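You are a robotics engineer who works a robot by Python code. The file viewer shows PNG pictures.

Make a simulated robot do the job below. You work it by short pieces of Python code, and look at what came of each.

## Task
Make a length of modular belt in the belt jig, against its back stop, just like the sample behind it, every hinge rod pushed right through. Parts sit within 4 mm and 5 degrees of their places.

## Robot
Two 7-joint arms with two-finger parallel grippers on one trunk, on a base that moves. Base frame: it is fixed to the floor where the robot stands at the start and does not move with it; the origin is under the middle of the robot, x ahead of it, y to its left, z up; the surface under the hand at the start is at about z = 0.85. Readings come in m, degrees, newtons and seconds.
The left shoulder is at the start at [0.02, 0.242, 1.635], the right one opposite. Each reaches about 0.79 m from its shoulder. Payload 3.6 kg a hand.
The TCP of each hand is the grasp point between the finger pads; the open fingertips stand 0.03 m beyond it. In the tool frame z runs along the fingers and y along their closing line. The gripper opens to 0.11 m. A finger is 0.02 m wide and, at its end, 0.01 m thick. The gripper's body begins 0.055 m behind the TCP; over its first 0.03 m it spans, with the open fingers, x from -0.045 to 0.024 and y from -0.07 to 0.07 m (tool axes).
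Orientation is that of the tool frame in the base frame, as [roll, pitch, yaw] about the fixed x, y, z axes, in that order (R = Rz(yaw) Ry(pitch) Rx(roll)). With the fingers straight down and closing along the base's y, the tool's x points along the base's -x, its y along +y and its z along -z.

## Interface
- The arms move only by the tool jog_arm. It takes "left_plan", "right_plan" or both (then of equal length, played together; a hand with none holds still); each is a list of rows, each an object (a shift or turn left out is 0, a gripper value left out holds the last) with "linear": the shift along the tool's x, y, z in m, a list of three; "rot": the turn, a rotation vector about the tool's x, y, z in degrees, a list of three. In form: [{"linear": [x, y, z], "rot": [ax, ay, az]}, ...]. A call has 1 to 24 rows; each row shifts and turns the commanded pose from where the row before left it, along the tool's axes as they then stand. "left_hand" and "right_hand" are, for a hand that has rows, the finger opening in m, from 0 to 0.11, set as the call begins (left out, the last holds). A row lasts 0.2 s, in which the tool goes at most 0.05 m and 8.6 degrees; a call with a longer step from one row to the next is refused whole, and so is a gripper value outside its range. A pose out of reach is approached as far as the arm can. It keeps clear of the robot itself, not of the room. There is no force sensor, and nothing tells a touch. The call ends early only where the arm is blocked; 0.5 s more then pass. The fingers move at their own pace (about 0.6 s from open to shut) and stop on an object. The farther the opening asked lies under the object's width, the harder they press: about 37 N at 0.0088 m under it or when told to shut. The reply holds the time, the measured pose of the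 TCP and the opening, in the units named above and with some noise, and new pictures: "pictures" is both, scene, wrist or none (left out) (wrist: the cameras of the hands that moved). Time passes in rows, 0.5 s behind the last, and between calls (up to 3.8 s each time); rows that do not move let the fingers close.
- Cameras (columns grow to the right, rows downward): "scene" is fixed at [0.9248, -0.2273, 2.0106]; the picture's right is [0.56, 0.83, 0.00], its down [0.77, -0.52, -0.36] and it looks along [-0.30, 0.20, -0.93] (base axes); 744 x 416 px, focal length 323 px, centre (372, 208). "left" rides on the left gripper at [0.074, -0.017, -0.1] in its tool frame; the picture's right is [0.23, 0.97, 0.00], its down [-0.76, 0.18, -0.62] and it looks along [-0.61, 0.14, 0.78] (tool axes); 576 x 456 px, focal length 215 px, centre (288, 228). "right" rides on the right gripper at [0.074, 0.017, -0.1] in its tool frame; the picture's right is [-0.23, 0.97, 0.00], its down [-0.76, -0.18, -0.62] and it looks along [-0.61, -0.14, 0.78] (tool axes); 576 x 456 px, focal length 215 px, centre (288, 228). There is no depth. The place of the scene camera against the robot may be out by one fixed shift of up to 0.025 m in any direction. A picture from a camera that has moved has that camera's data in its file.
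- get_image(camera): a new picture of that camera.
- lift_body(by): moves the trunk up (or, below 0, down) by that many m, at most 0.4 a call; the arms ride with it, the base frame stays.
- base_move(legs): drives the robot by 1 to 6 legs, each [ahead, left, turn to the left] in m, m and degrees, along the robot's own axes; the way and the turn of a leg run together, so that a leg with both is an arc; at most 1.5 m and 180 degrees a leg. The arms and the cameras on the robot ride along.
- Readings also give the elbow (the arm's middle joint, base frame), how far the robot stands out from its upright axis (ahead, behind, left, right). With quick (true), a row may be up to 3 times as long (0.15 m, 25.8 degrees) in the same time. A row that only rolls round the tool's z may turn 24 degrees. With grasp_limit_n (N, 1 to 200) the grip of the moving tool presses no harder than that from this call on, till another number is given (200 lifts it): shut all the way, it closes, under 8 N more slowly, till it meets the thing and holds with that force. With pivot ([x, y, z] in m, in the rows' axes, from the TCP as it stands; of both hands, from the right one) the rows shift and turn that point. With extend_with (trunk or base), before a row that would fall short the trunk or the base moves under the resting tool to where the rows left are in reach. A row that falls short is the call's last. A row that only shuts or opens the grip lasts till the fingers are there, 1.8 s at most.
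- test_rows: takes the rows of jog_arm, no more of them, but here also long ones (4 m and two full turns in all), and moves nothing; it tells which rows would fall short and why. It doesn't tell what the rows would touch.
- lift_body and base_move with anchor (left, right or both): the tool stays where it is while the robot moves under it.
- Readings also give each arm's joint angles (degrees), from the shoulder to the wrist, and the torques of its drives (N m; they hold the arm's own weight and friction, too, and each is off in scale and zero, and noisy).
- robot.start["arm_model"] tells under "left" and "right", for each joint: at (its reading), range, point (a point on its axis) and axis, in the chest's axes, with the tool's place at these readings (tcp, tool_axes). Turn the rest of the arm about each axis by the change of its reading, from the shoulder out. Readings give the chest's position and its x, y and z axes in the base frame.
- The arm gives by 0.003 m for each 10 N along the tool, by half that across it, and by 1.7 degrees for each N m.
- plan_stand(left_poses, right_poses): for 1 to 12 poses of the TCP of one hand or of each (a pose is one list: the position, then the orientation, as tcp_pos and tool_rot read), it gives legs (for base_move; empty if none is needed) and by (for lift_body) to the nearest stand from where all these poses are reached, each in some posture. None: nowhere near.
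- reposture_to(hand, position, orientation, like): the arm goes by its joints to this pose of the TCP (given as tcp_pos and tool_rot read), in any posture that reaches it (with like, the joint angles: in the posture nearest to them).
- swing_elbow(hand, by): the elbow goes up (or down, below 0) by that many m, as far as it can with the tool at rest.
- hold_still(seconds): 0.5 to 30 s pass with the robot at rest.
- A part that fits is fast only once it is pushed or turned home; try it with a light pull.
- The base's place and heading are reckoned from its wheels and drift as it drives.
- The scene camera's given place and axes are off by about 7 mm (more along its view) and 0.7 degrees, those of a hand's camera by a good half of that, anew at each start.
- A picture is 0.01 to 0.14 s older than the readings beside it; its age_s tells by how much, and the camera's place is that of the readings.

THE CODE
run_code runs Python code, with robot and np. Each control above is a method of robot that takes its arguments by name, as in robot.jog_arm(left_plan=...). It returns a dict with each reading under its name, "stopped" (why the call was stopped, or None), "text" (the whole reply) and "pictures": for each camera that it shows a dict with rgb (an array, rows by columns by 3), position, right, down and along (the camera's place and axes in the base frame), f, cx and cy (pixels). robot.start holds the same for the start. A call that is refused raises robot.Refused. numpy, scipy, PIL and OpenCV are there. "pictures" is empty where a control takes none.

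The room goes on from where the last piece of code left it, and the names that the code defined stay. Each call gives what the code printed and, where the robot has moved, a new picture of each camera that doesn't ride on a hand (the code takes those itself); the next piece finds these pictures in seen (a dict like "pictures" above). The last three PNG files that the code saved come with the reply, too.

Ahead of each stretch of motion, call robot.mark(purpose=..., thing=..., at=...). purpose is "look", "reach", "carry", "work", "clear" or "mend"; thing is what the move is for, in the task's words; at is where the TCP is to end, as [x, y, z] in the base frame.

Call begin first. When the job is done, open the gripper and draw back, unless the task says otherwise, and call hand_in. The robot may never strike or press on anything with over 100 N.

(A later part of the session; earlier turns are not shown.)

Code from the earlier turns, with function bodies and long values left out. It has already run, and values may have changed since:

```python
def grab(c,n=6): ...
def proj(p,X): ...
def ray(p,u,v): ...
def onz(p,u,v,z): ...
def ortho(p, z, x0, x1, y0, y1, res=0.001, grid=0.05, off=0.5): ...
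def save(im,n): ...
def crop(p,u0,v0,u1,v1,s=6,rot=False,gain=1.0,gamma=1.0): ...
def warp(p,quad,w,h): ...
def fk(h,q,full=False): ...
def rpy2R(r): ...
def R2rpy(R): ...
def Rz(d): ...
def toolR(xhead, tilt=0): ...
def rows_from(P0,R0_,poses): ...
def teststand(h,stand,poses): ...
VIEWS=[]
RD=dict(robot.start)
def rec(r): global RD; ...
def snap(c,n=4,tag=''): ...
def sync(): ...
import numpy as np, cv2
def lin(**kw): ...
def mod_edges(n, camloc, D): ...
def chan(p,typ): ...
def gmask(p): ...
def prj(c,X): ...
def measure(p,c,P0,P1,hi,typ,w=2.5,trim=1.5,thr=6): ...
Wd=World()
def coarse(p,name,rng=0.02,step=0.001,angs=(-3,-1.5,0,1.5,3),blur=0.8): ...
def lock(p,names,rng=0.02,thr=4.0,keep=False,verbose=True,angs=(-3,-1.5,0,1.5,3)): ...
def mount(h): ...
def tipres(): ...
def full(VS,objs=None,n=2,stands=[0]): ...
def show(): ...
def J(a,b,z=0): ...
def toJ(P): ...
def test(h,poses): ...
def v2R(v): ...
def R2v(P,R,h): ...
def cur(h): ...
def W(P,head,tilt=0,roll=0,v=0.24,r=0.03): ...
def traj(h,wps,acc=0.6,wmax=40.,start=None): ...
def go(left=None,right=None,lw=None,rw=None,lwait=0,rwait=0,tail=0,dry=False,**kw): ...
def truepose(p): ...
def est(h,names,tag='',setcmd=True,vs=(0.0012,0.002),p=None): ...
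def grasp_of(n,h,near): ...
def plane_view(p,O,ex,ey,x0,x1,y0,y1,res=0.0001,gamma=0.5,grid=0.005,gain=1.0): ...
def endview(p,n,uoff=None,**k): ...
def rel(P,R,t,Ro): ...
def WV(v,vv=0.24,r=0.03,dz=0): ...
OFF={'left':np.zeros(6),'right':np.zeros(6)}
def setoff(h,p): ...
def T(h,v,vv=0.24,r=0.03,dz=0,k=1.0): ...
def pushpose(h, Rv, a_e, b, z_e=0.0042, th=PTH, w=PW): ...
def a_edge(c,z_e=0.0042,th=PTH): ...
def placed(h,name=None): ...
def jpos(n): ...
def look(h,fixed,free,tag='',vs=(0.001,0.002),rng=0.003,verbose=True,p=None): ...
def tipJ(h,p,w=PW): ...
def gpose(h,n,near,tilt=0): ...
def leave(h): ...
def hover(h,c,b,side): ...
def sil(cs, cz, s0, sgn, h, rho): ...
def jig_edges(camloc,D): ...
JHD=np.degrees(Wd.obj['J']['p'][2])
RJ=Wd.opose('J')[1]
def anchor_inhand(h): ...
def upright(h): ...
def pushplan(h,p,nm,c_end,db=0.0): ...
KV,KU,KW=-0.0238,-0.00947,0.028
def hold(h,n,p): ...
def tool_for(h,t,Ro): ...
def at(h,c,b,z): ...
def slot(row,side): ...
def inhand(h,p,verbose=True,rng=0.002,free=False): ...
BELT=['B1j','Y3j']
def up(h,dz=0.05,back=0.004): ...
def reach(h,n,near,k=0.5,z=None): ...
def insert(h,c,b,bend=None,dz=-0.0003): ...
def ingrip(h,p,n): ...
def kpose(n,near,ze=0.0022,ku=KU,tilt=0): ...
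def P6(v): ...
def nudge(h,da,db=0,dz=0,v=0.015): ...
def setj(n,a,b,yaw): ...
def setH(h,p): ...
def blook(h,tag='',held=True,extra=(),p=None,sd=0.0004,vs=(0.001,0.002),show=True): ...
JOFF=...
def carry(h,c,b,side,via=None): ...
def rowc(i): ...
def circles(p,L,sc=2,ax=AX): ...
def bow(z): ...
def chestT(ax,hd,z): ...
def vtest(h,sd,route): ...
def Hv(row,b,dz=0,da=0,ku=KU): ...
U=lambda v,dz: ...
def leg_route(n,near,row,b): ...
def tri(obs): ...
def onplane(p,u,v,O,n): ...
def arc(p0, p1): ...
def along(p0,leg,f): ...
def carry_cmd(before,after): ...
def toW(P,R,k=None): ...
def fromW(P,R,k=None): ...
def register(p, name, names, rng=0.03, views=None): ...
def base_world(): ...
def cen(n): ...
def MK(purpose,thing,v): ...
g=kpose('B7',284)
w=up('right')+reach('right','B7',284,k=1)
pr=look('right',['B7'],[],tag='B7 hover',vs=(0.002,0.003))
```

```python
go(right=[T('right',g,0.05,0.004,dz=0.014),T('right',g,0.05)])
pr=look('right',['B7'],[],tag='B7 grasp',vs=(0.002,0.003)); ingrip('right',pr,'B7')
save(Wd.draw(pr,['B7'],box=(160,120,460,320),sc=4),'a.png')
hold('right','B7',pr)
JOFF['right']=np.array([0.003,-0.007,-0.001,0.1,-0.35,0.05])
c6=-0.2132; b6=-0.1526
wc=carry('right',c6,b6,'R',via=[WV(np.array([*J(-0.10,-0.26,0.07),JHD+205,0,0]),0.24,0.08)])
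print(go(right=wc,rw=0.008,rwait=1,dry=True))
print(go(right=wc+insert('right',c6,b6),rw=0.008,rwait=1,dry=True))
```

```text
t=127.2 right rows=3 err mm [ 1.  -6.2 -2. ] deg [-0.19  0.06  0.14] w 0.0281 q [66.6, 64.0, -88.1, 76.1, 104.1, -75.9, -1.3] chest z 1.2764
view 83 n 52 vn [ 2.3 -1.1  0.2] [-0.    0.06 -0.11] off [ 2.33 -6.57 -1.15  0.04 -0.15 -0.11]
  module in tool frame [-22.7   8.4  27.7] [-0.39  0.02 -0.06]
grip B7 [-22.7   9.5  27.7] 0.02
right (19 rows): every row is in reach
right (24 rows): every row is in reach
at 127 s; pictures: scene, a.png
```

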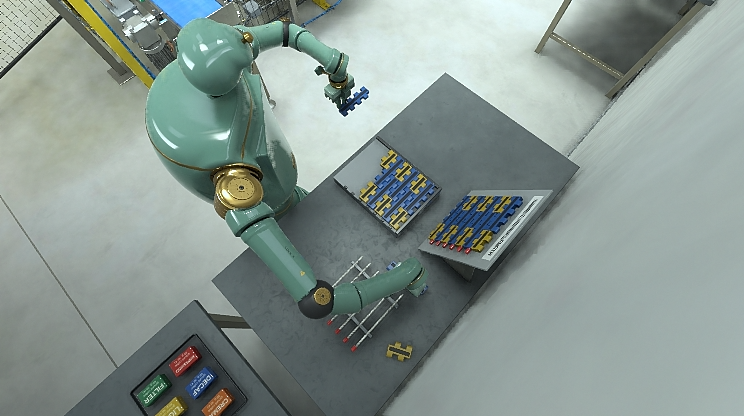

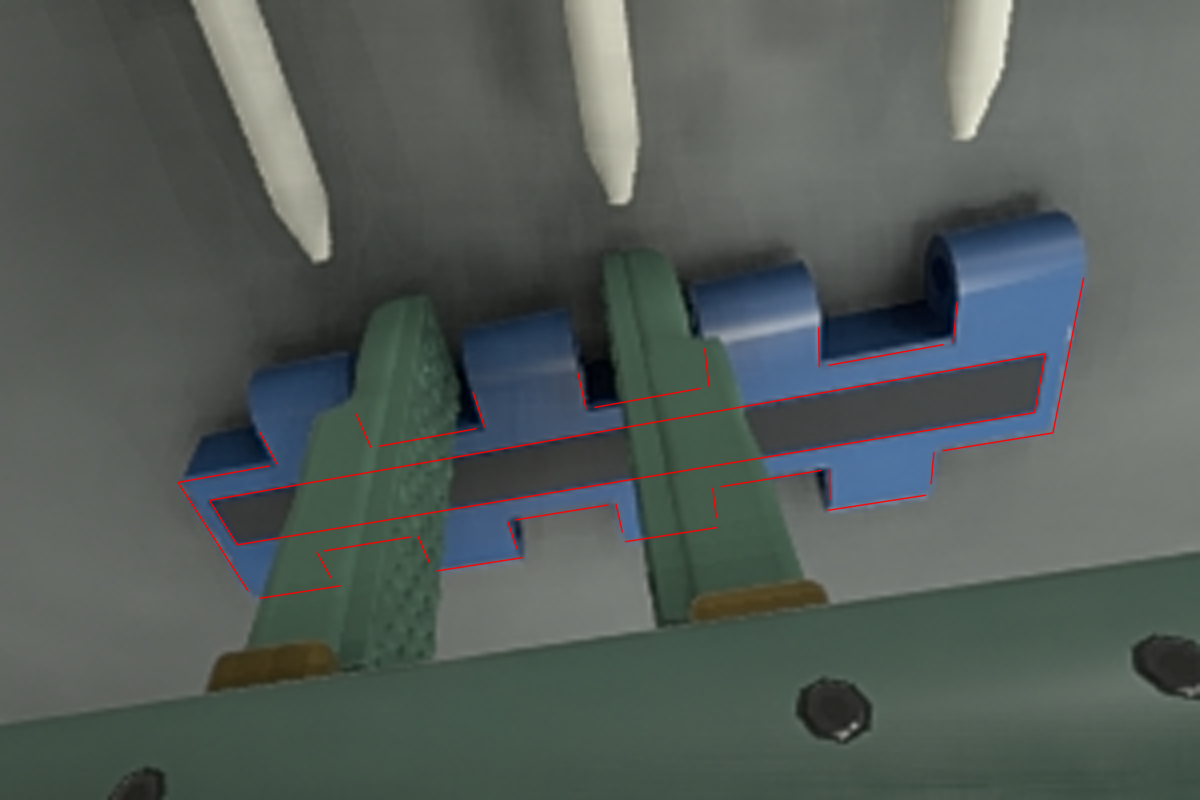

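```python
MK('carry','blue module',at('right',c6,b6,0))
go(right=wc,rw=0.008,rwait=1)
pr=blook('right','B7 hover jig',vs=(0.002,0.003))
save(Wd.draw(pr,['J']+BELT+['H'],box=(0,0,576,400),sc=2.5),'a.png')
```

```text
t=131.7 right rows=19 err mm [ 1.3 -5.1  0.4] deg [-0.11  0.25  0.21] w 0.0171 q [94.8, 17.3, -117.4, 108.7, 102.0, -75.7, 169.9] chest z 1.276
view 84 n 99 res 0.28 vn [ 2.2 -0.5  0.2] [-0.14  0.15  0.05] off [ 4.75 -6.51 -0.47  0.2  -0.53  0.11]
  B6j [-174.9, -75.4, 0.1]; Y5j [-175.6, -191.2, 0.7]; Y6j [-212.4, -38.3, 0.1]
in hand B7 49 score 7.5 [-23.4   9.6  27.6] moved [-0.6  0.1 -0. ] [-0.13  0.05  0.18] res 0.22
  module in jig frame [-230.8 -156.4   20.4] [ 0.07  0.22 -0.09]
at 132 s; pictures: scene, a.png
```

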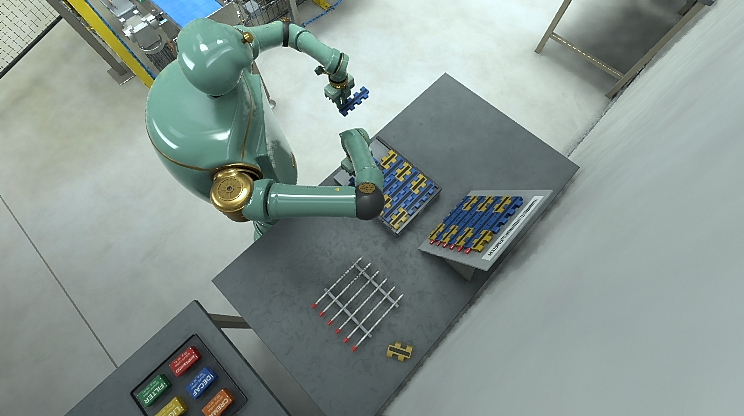

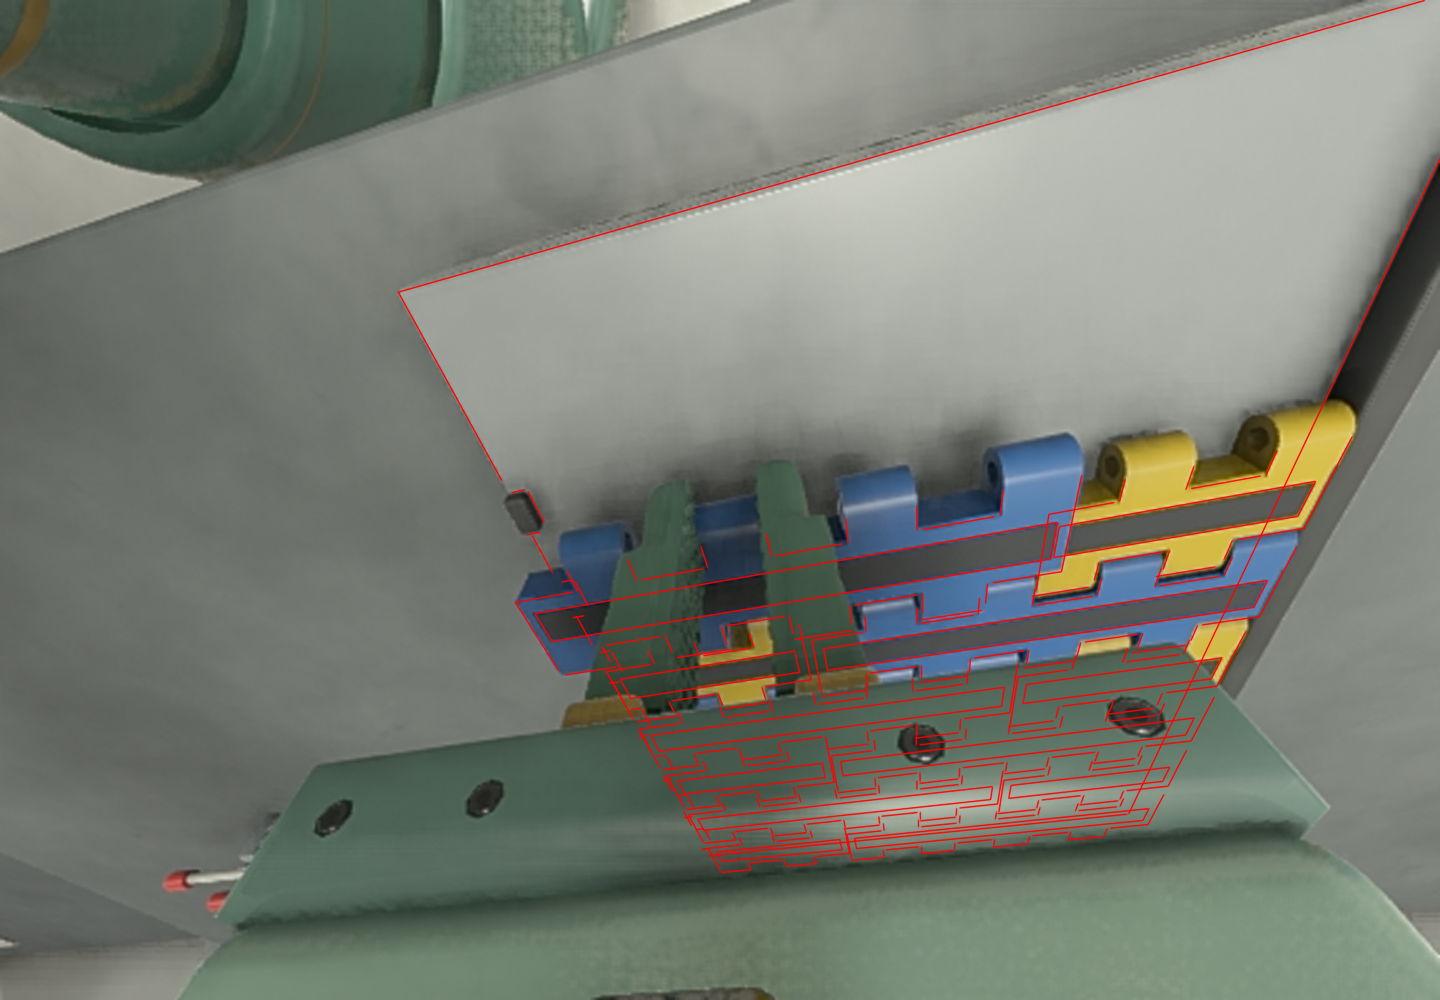

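```python
c6=-0.2130; b6=-0.1523
go(right=[T('right',at('right',c6-0.0175,b6-0.0007,0.009),0.04)])
pr=blook('right','B7 pre',vs=(0.002,0.003))
```

```text
t=132.5 right rows=2 err mm [ 2.8 -4.7 -1.6] deg [0.   0.51 0.22] w 0.0171 q [93.3, 16.5, -117.7, 106.5, 100.9, -75.1, 168.9] chest z 1.276
view 85 n 94 res 0.27 vn [ 1.9 -0.8  0.9] [-0.08  0.13  0.09] off [ 4.67 -5.57  0.14  0.11 -0.67 -0.01]
  B6j [-174.6, -75.3, 0.1]; Y5j [-175.6, -191.3, 0.7]; Y6j [-212.2, -38.4, 0.1]
in hand B7 48 score 8.0 [-23.3   9.6  27.6] moved [ 0.  0. -0.] [-0.02 -0.07 -0.  ] res 0.21
  module in jig frame [-230.4 -152.     9.6] [ 0.15  0.07 -0.08]
at 133 s; pictures: scene
```

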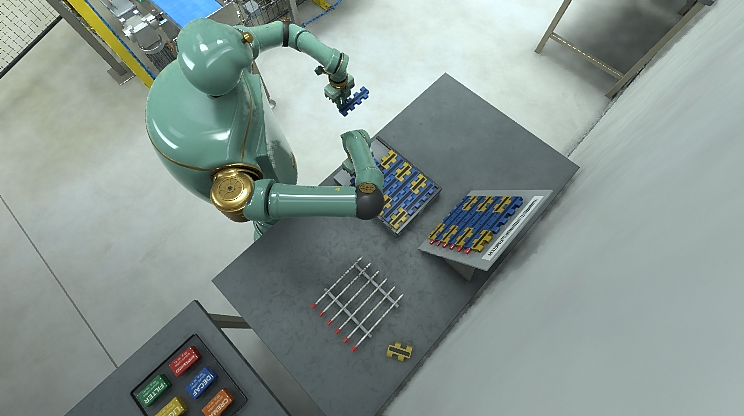

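```python
c6=-0.2128; b6=-0.1522
go(right=insert('right',c6,b6)[1:])
pr=blook('right','B7 in',vs=(0.002,0.003))
save(Wd.draw(pr,['J']+BELT+['H'],box=(160,120,576,320),sc=3.5),'a.png')
```

```text
t=133.9 right rows=5 err mm [ 2.  -4.9 -0.3] deg [-0.29  0.2  -0.07] w 0.0171 q [92.3, 18.3, -118.2, 104.9, 100.4, -74.6, 165.7] chest z 1.2761
view 86 n 95 res 0.23 vn [ 0.1 -2.3 -0.6] [-0.01  0.04  0.03] off [ 3.37 -5.85  0.71  0.06 -0.34  0.15]
  B6j [-175.4, -74.8, -0.0]; Y6j [-213.1, -38.2, -0.0]
in hand B7 50 score 8.0 [-23.4   9.7  27.6] moved [-0.   0.1 -0. ] [-0.01 -0.14 -0.03] res 0.23
  module in jig frame [-213.9 -152.2    0.4] [-0.15 -0.46 -0.02]
at 134 s; pictures: scene, a.png
```

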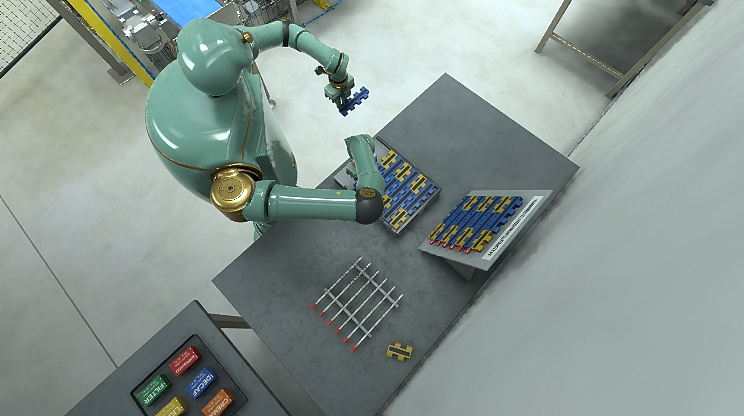

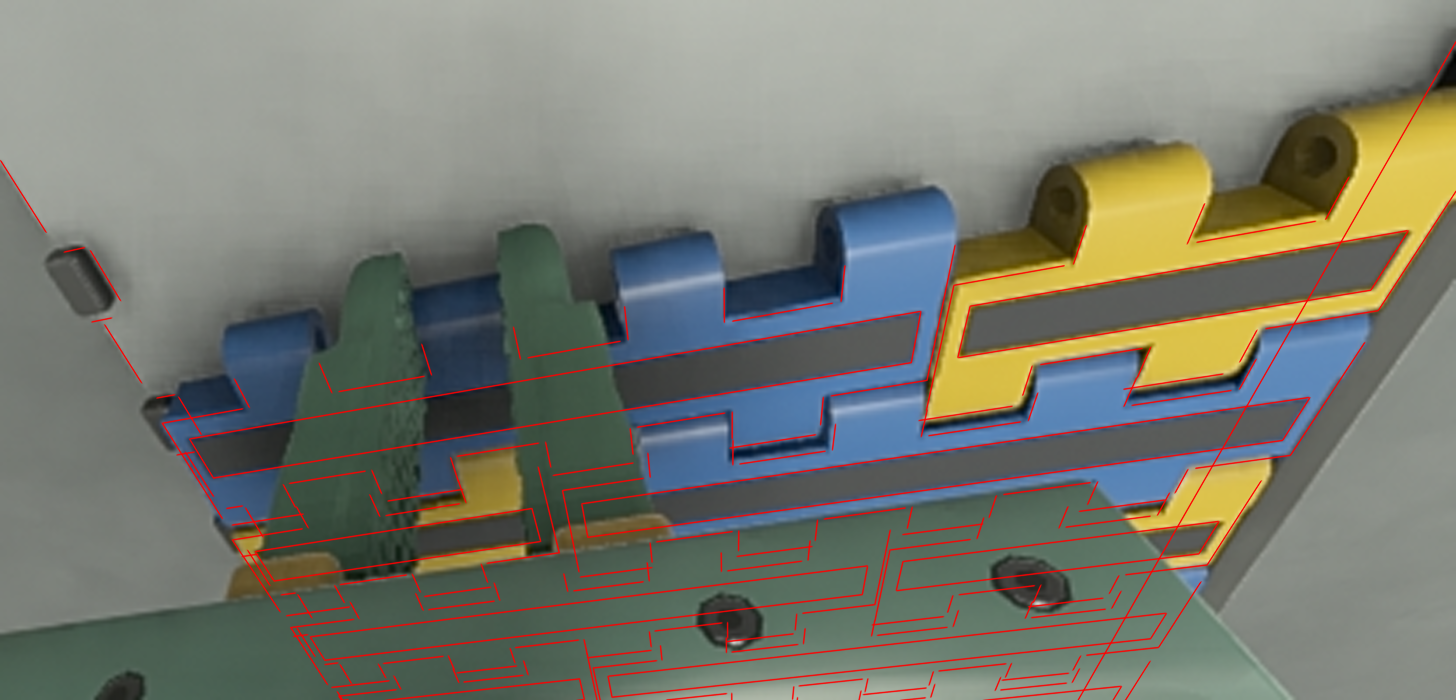

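```python
go(right=nudge('right',0.0007,0,-0.0005))
pr=blook('right','B7 home',vs=(0.002,0.003))
BELT.append(placed('right')); print(jpos(BELT[-1]))
OFFJ=OFF['right'].copy()
OFF['right']=np.array([0.003,-0.006,-0.001,0,0,0])
c7=-0.2512
for near in (130,310):
    g=kpose('Y7',near); print(near,toJ(g[:3]),g[3])
    mid=np.array([*J(0.0,-0.36,0.07),JHD+(180 if near==130 else 215),0,0])
    route=[U(cur('right'),0.05),mid,U(g,0.08),g,U(g,0.08),mid,Hv(6,-0.194,0.04,-0.025),Hv(6,-0.19,0.008,-0.017),Hv(6,-0.19,0,0.0014)]
    print(test('right',[(v[:3],v2R(v)) for v in route]))
```

```text
t=134.2 right rows=1 err mm [ 1.6 -4.8  0.2] deg [-0.29  0.2  -0.07] w 0.0171 q [92.2, 18.4, -118.2, 104.9, 100.4, -74.6, 165.6] chest z 1.276
view 87 n 96 res 0.25 vn [ 0.1 -2.4 -0.7] [-0.    0.06  0.1 ] off [ 2.94 -5.78  1.07  0.11 -0.36  0.14]
  B6j [-175.7, -74.6, 0.0]; Y6j [-213.3, -38.2, 0.0]
in hand B7 50 score 8.0 [-23.4   9.7  27.6] moved [-0. -0. -0.] [-0.01 -0.06 -0.02] res 0.22
  module in jig frame [-213.6 -152.     0.2] [-0.14 -0.5   0.05]
[-213.63288648 -152.04186898    0.0457965 ]
130 [ 0.25552246 -0.49558846 -0.01202127] 129.6359947818245
every row is in reach
310 [ 0.29379725 -0.52964025 -0.01202127] 309.6359947818245
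right hand would fall short: row 4 (row 4: the arm is stretched; short by 0.025 m and 0.0 degrees; another posture of the arm reaches the last pose; with extend_with the robot looks for a place from which the rows are in reach)
at 134 s; pictures: scene
```

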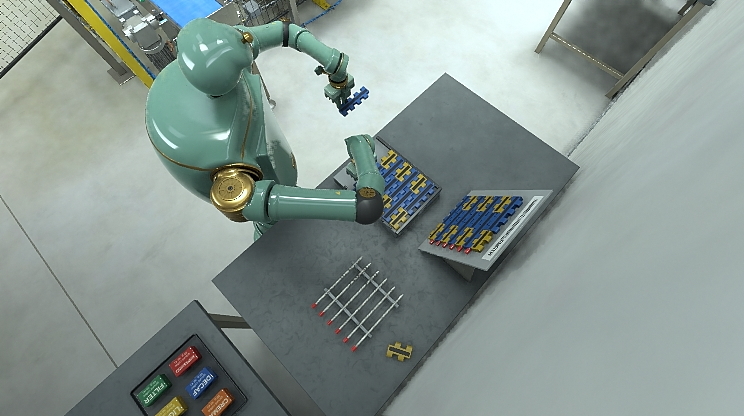

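```python
g=kpose('Y7',130); mid=np.array([*J(0.0,-0.36,0.07),JHD+175,0,0])
wr=up('right')+[WV(mid,0.24,0.1)]+reach('right','Y7',130,k=1)
JOFF['left']=np.array([0.002,-0.002,-0.002,-0.2,-0.15,0.05])
c7=-0.2513; b7=-0.0762
wl=[WV(at('left',c7-0.043,b7-0.004,0.041)-JOFF['left'],0.2,0.012),WV(at('left',c7-0.02,b7-0.004,0.02)-JOFF['left'],0.05)]
print(go(right=wr,left=wl,rw=KW,rwait=1,lwait=7,dry=True))
print(go(right=wr,left=wl+insert('left',c7,b7),rw=KW,rwait=1,lwait=7,dry=True))
```

```text
left (19 rows): left hand would fall short: row 14, 15, 16 (row 14: the arm would meet the other arm; short by 0.011 m and 0.0 degrees; the last pose is in reach with the trunk moved by -0.15 m; with extend_with the robot looks for a place from which the rows are in reach); right (19 rows): every row is in reach
left (22 rows): left hand would fall short: row 14, 15, 16, 17, 18, 19, 20, 21, 22 (row 14: the arm would meet the other arm; short by 0.011 m and 0.0 degrees; the last pose is in reach with the trunk moved by -0.2 m; with extend_with the robot looks for a place from which the rows are in reach); right (22 rows): every row is in reach
at 134 s; pictures: scene
```

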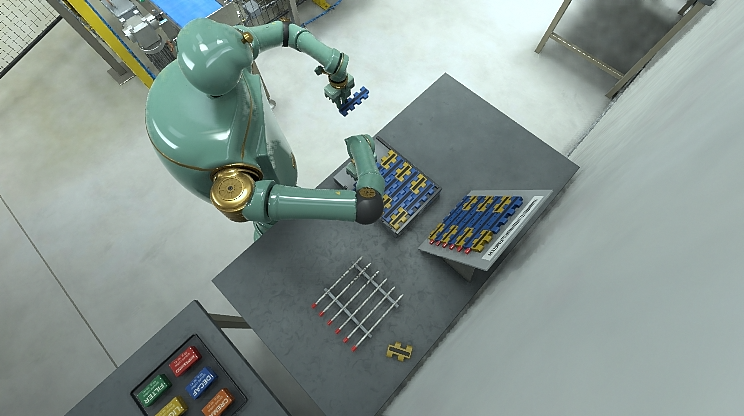

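```python
MK('reach','yellow module',g)
go(right=wr,rw=KW,rwait=1)
pr=look('right',['Y7'],[],tag='Y7 hover',vs=(0.002,0.003)); ingrip('right',pr,'Y7')
save(Wd.draw(pr,['Y7'],box=(0,0,576,456),sc=2),'a.png')
print(go(left=wl+insert('left',c7,b7),dry=True))
```

```text
t=138.7 right rows=19 err mm [ 3.2 -4.2 -3.6] deg [-0.22 -0.05 -0.04] w 0.0282 q [82.4, 69.5, -117.1, 49.4, 132.9, -69.2, 111.8] chest z 1.276
view 88 n 23 vn [-0.3  1.5  0.1] [ 0.13 -0.09 -0.18] off [ 4.36 -2.46 -2.74 -0.13  0.14  0.09]
  module in tool frame [-25.5   6.3  49.5] [ 0.09 -0.14 -0.14]
left (15 rows): every row is in reach
at 139 s; pictures: scene, a.png
```

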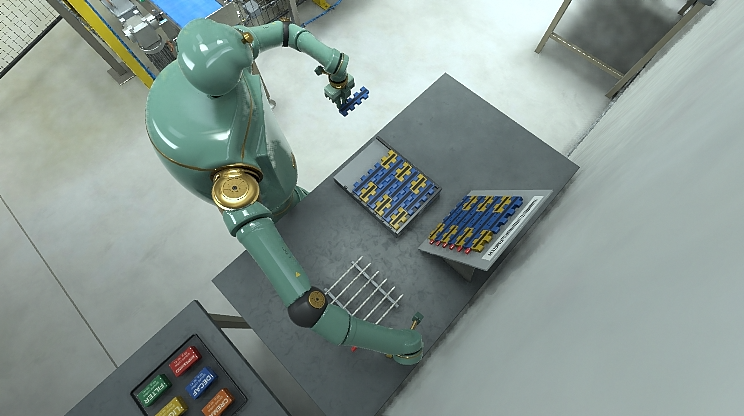

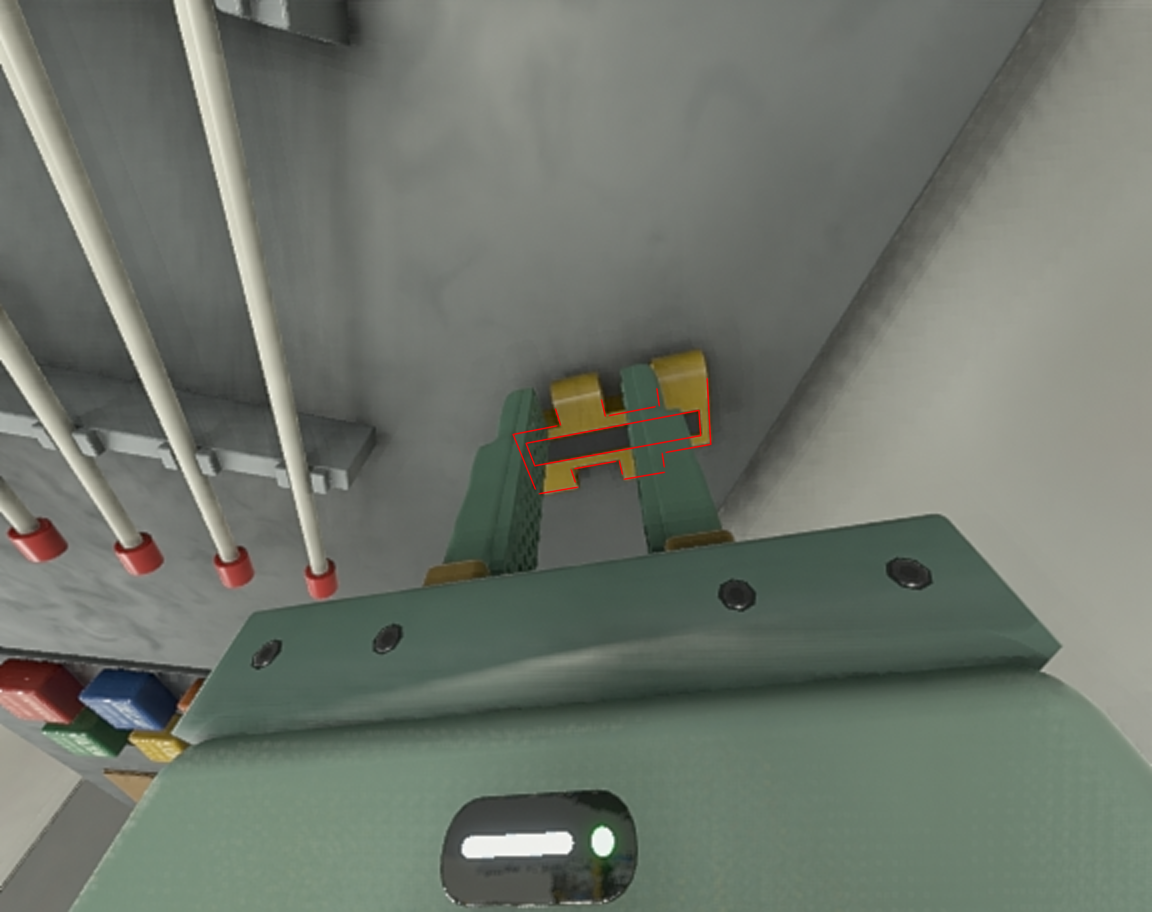

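```python
MK('carry','blue module',at('left',c7,b7,0))
go(left=wl,right=[T('right',g,0.04,0.004,dz=0.014),T('right',g,0.04)])
pr=look('right',['Y7'],[],tag='Y7 grasp',vs=(0.002,0.003)); ingrip('right',pr,'Y7')
save(Wd.draw(pr,['Y7'],box=(160,120,460,320),sc=3),'a.png')
pl=blook('left','B3 hover jig',vs=(0.003,0.004))
save(Wd.draw(pl,['J']+BELT+['H'],box=(0,0,576,400),sc=2.5),'b.png')
```

```text
t=141.0 left rows=9 err mm [ 2.5 -6.3 -4.8] deg [-0.19  0.16 -0.49] w 0.0173 q [52.4, 10.0, -69.3, 99.8, 99.0, -133.3, 70.2] chest z 1.2748
t=141.0 right rows=9 err mm [ 3.  -4.2 -3.5] deg [-0.19  0.48 -0.07] w 0.0282 q [77.8, 67.7, -116.0, 46.2, 135.4, -66.5, 108.4] chest z 1.2748
view 89 n 22 vn [-0.9  1.  -0.6] [ 0.1  -0.09 -0.16] off [ 4.04 -2.28 -2.95 -0.35 -0.1   0.27]
  module in tool frame [-24.2   9.8  26.9] [ 0.18  0.25 -0.21]
view 90 n 71 res 0.3 vn [3.  0.5 0.6] [-0.19  0.46  0.07] off [ 4.73 -6.01 -4.67 -0.28 -0.72  0.21]
  Y6j [-212.6, -38.5, -0.0]; B7j [-212.8, -152.2, 0.1]
in hand B3 45 score 8.5 [-22.8  47.5  26.6] moved [-1.2  0.1 -0. ] [ 0.01 -0.16 -0.04] res 0.19
  module in jig frame [-268.5  -84.7   17. ] [-0.17  0.41 -0.03]
at 141 s; pictures: scene, a.png, b.png
```

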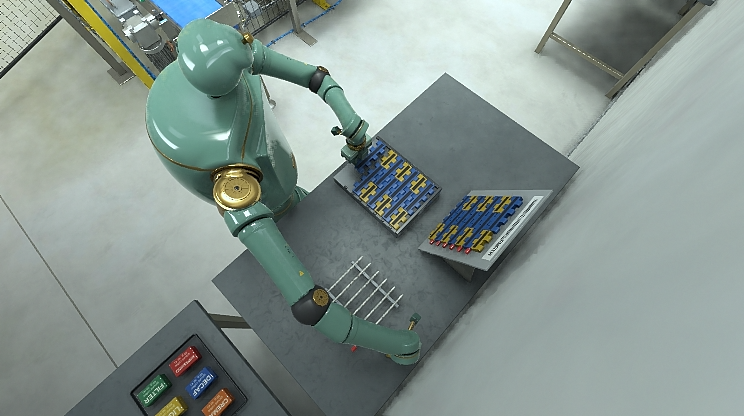

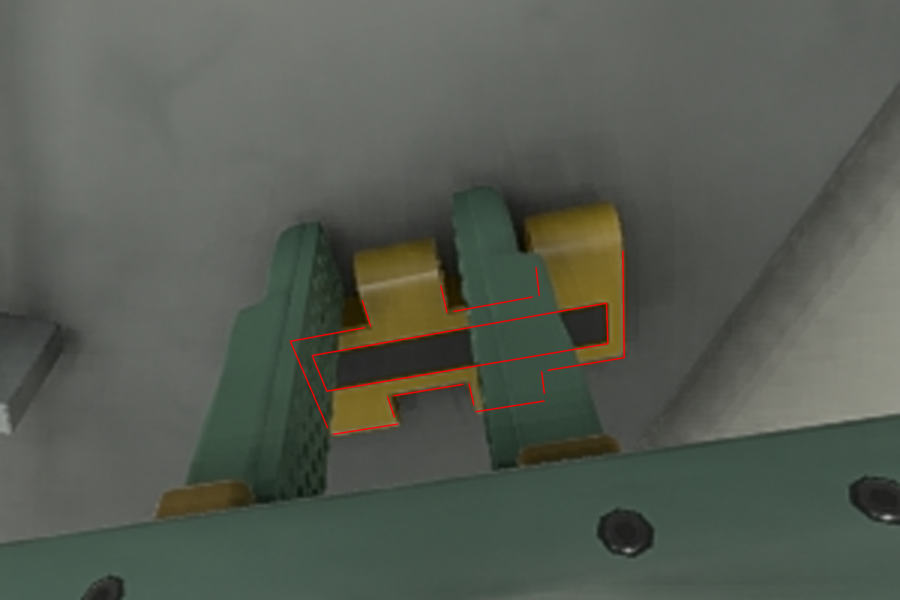

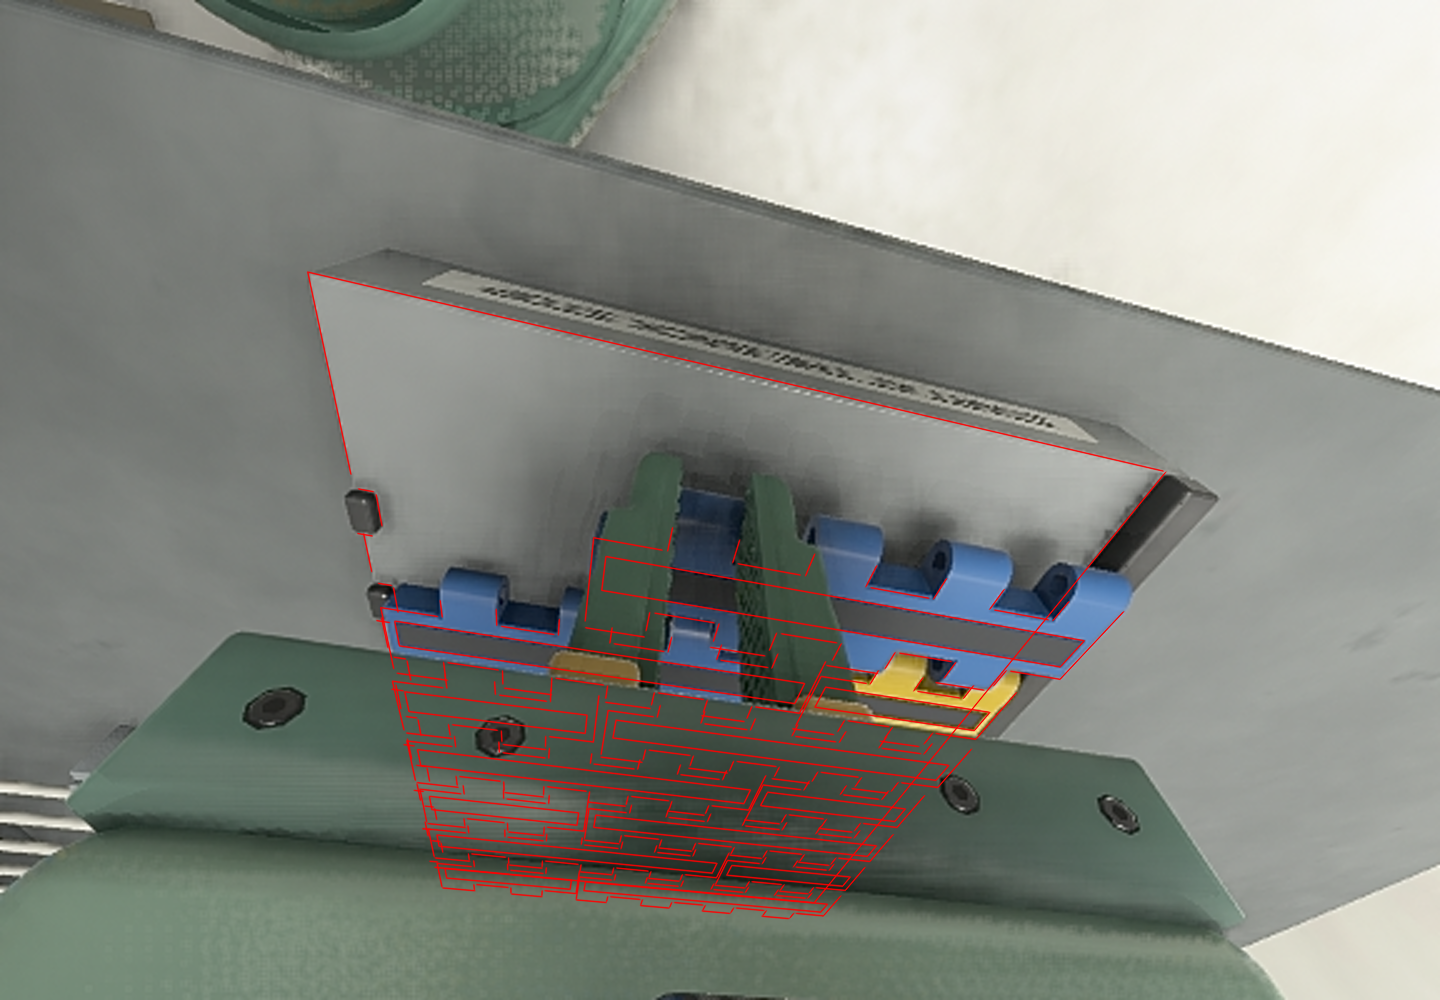

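```python
hold('right','Y7',pr)
c7=-0.2507; b7=-0.0764
go(left=[T('left',at('left',c7-0.0178,b7-0.0012,0.009),0.035)])
pl=blook('left','B3 pre',vs=(0.003,0.004))
```

```text
grip Y7 [-24.2   9.5  26.9] -0.25
t=141.9 left rows=2 err mm [ 3.3 -4.6 -2.8] deg [-0.28  0.25 -0.43] w 0.0173 q [51.5, 10.2, -68.5, 98.7, 96.6, -132.1, 67.5] chest z 1.2748
view 91 n 74 res 0.26 vn [2.8 1.1 0.7] [-0.17  0.34  0.02] off [ 5.7  -6.12 -2.57 -0.37 -0.59  0.15]
  Y6j [-212.1, -38.7, -0.0]; B7j [-212.4, -152.5, 0.1]
in hand B3 46 score 8.7 [-22.8  47.4  26.6] moved [ 0. -0. -0.] [-0.01  0.04 -0.01] res 0.2
  module in jig frame [-267.5  -78.    11.2] [ 0.07 -0.09 -0.08]
at 142 s; pictures: scene
```

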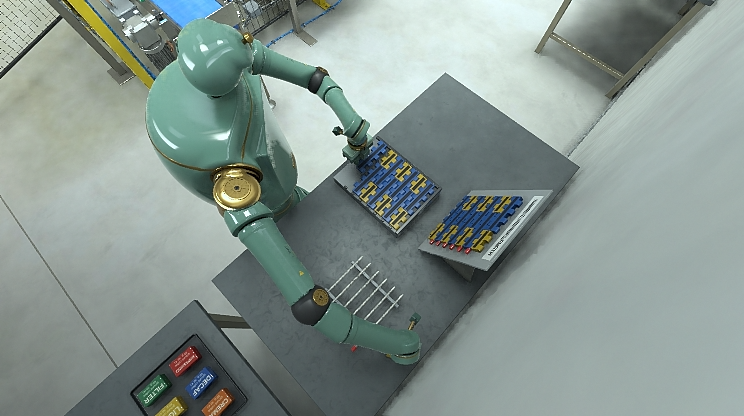

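```python
c7=-0.2503; b7=-0.0765
go(left=insert('left',c7,b7)[1:])
pl=blook('left','B3 in',vs=(0.003,0.004))
save(Wd.draw(pl,['J']+BELT+['H'],box=(120,130,536,330),sc=3.5),'a.png')
```

```text
t=143.2 left rows=5 err mm [ 2.4 -5.4 -1.3] deg [-0.29  0.16 -0.61] w 0.0173 q [50.9, 7.1, -67.8, 92.9, 92.8, -129.5, 62.9] chest z 1.2741
view 92 n 80 res 0.16 vn [ 2.3 -0.3  0.9] [-0.12  0.24  0.1 ] off [ 5.61 -6.54 -1.81 -0.51 -0.44  0.1 ]
  Y6j [-211.9, -38.7, -0.1]; B7j [-212.4, -152.6, 0.0]
in hand B3 46 score 8.6 [-22.8  47.5  26.6] moved [-0.   0.1 -0. ] [-0.    0.02 -0.02] res 0.2
  module in jig frame [-250.3  -76.8    0.6] [ 0.06 -0.13 -0.12]
at 143 s; pictures: scene, a.png
```

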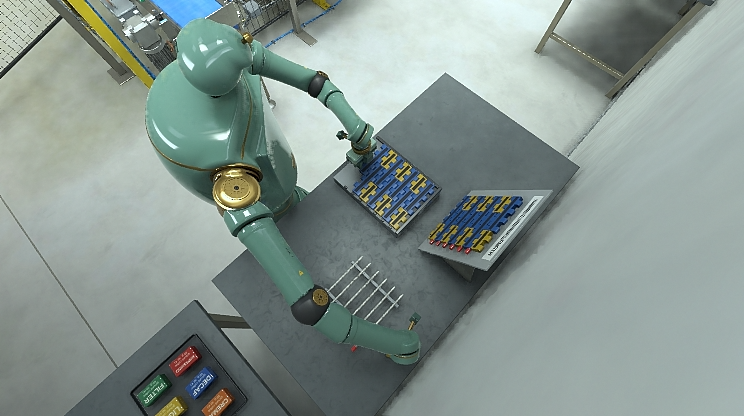

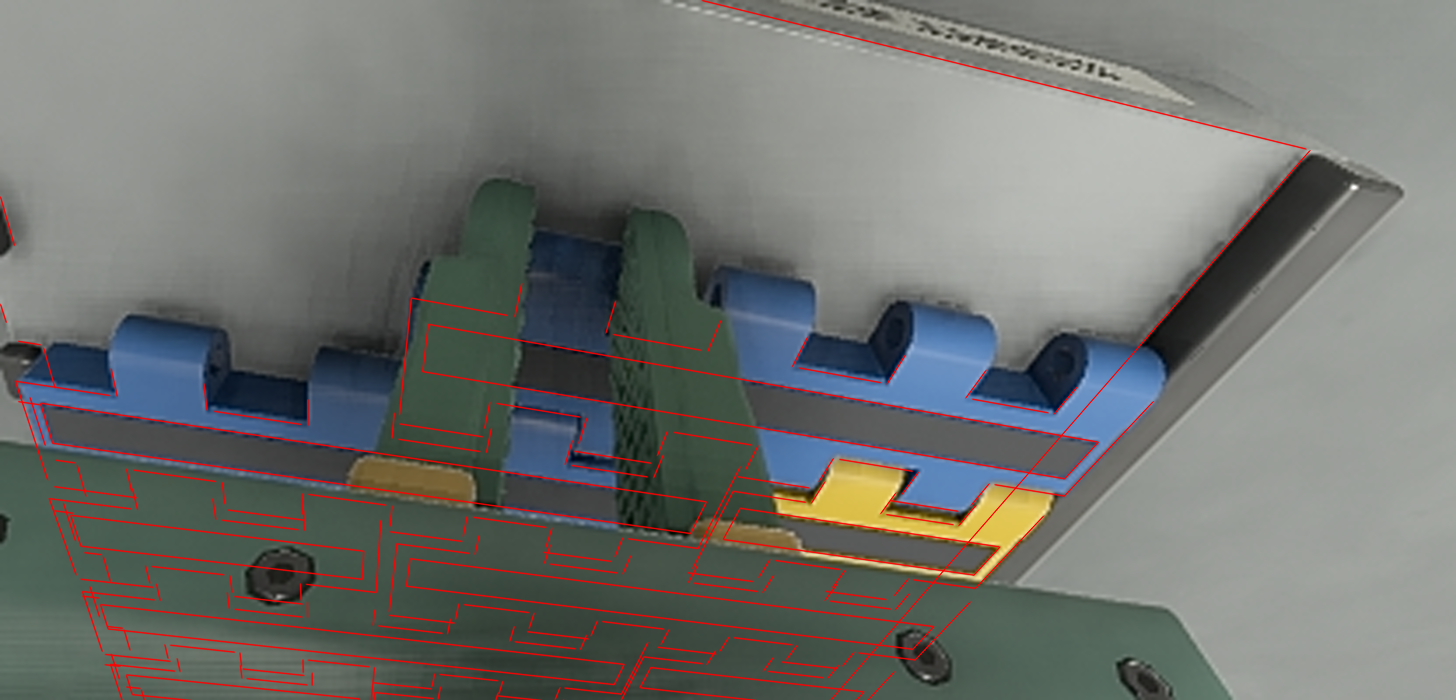

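```python
BELT.append(placed('left')); print(jpos(BELT[-1]))
for vid in (69,71,77,82,88):
    p=VIEWS[vid]; q=Wd.pic(p)
    print(vid,p['tag'],np.round(toJ(q['position']),3))
q=Wd.pic(VIEWS[69])
im=plane_view(q,J(0,0,-0.0065),RJ[:,1],RJ[:,0],-0.63,-0.36,-0.05,0.19,res=0.0002,grid=0.01,gamma=0.8); save(im,'a.png')
q=Wd.pic(VIEWS[88])
im=plane_view(q,J(0,0,-0.0065),RJ[:,1],RJ[:,0],-0.63,-0.40,0.04,0.19,res=0.0002,grid=0.01,gamma=0.8); save(im,'b.png')
q=Wd.pic(VIEWS[83])
im=plane_view(q,J(0,0,-0.0065),RJ[:,1],RJ[:,0],-0.44,-0.36,0.03,0.19,res=0.00015,grid=0.01,gamma=0.8); save(im,'c.png')
```

```text
[-250.28509034  -76.84782568   -0.11837143]
69 stand3 [-0.05  -0.458  0.185]
71 Y5 hover [ 0.006 -0.659  0.112]
77 Y6 hover [ 0.136 -0.669  0.11 ]
82 B7 hover [ 0.132 -0.422  0.111]
88 Y7 hover [ 0.238 -0.418  0.11 ]
at 143 s; pictures: a.png, b.png, c.png
```

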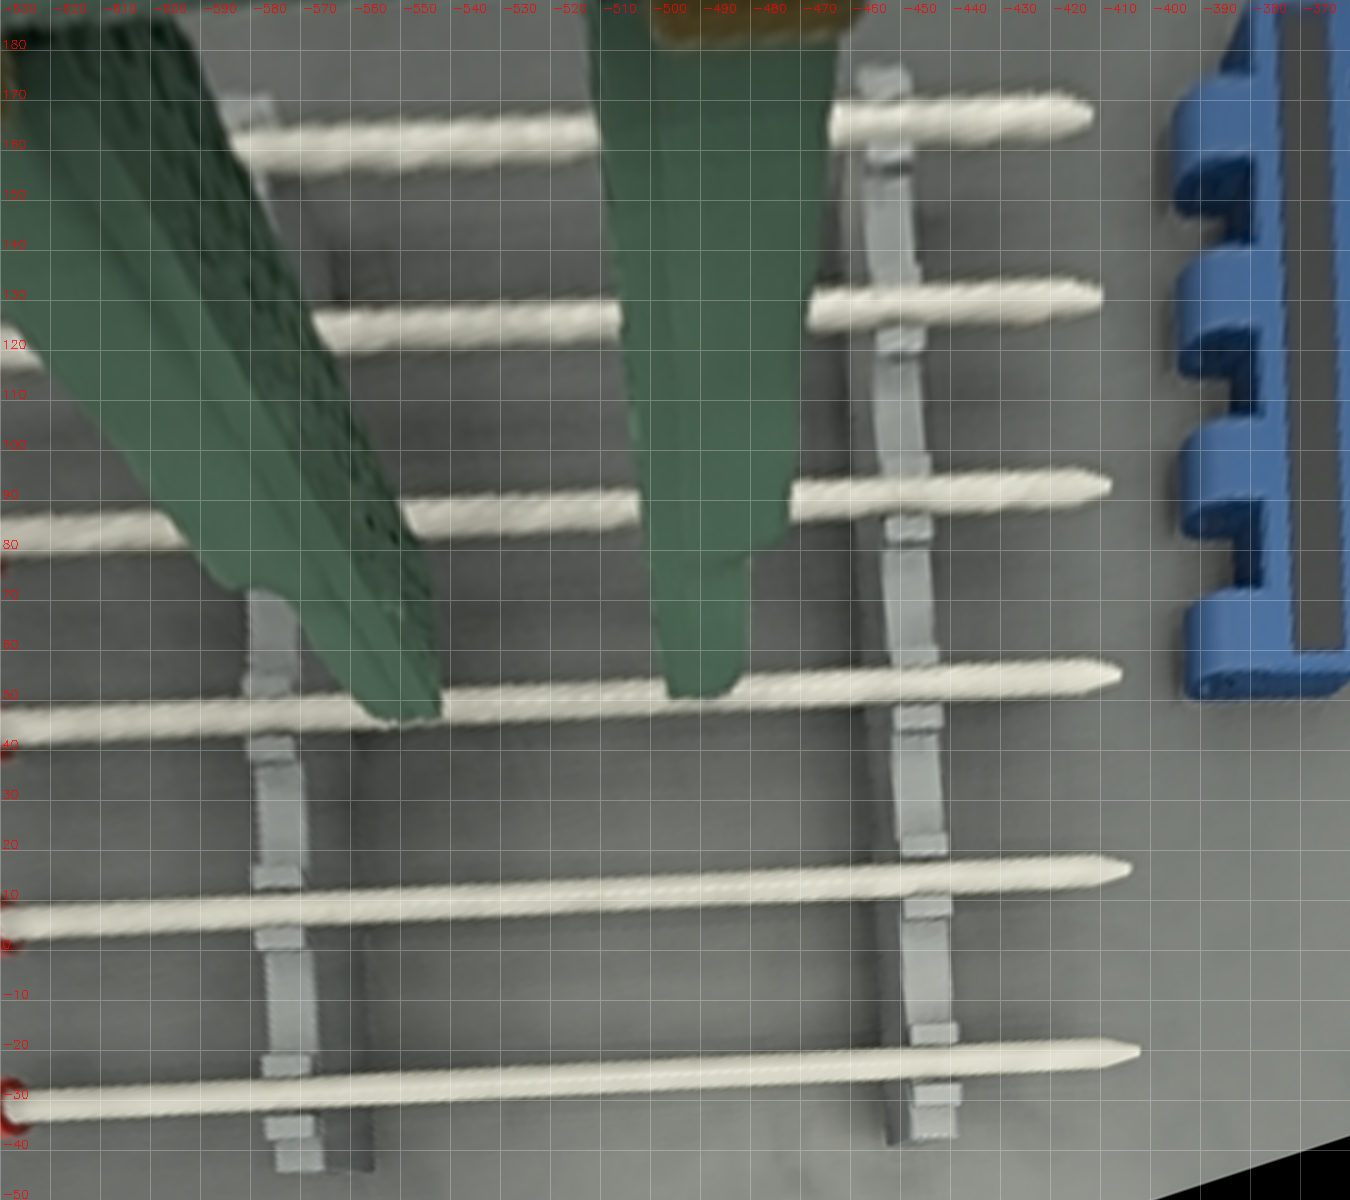

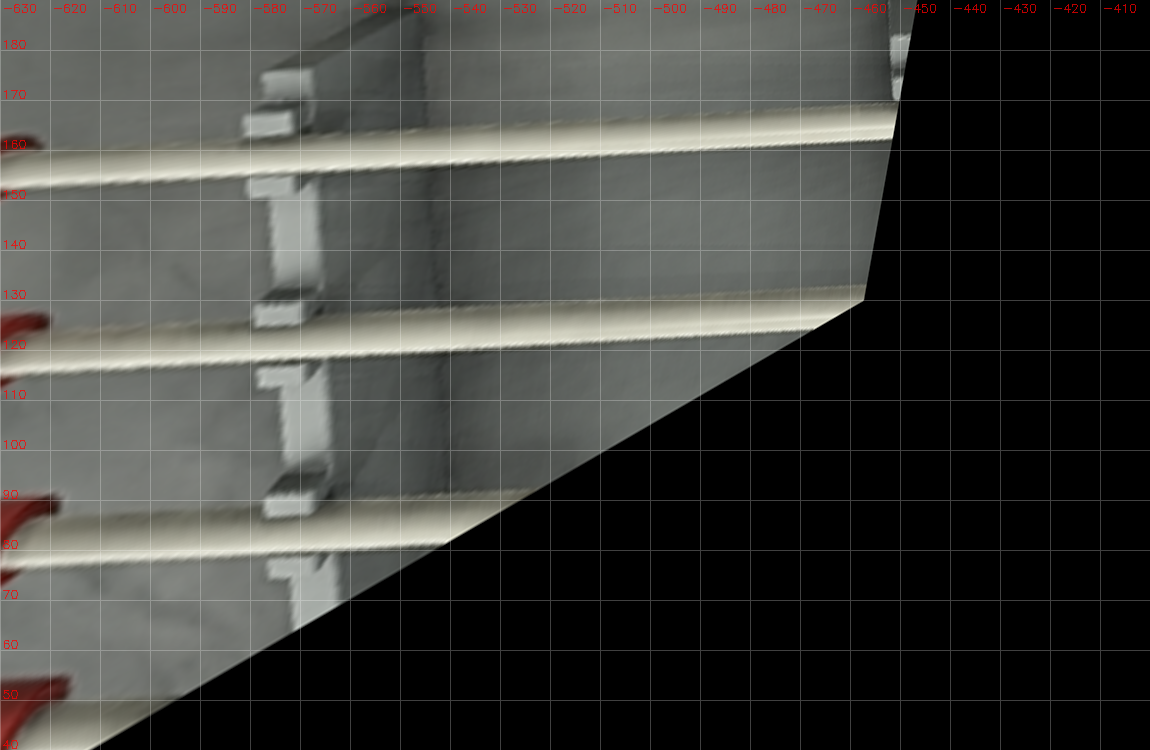

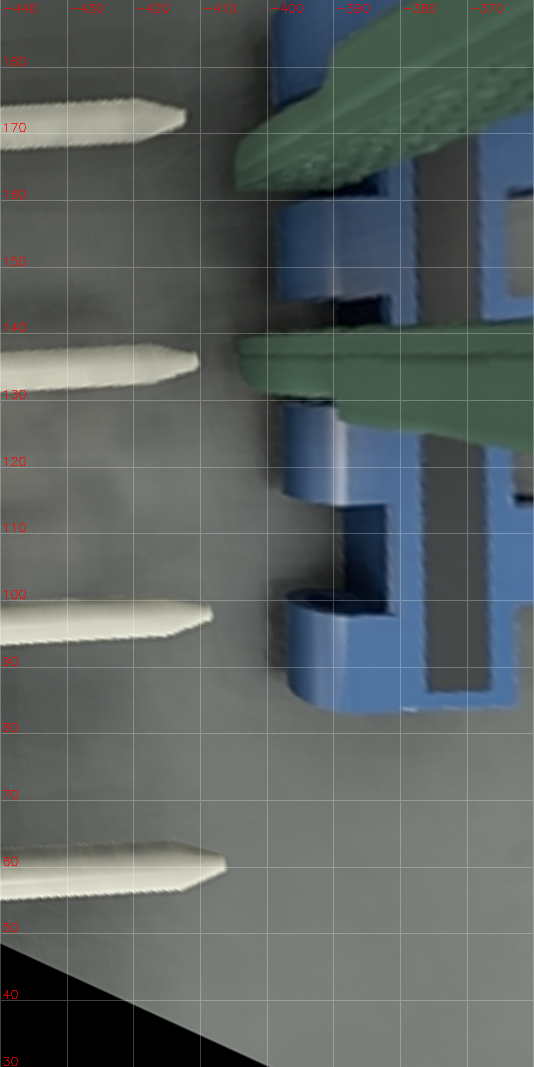

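```python
im=plane_view(VIEWS[69],J(0,0,-0.0065),RJ[:,1],RJ[:,0],-0.63,-0.36,-0.05,0.19,res=0.0002,grid=0.01,gamma=0.8); save(im,'a.png')
im=plane_view(VIEWS[78],J(0,0,-0.0065),RJ[:,1],RJ[:,0],-0.63,-0.53,0.11,0.19,res=0.0001,grid=0.005,gamma=0.8); save(im,'b.png')
im=plane_view(VIEWS[83],J(0,0,-0.0065),RJ[:,1],RJ[:,0],-0.44,-0.36,0.07,0.19,res=0.0001,grid=0.005,gamma=0.8); save(im,'c.png')
```

```text
at 143 s; pictures: a.png, b.png, c.png
```

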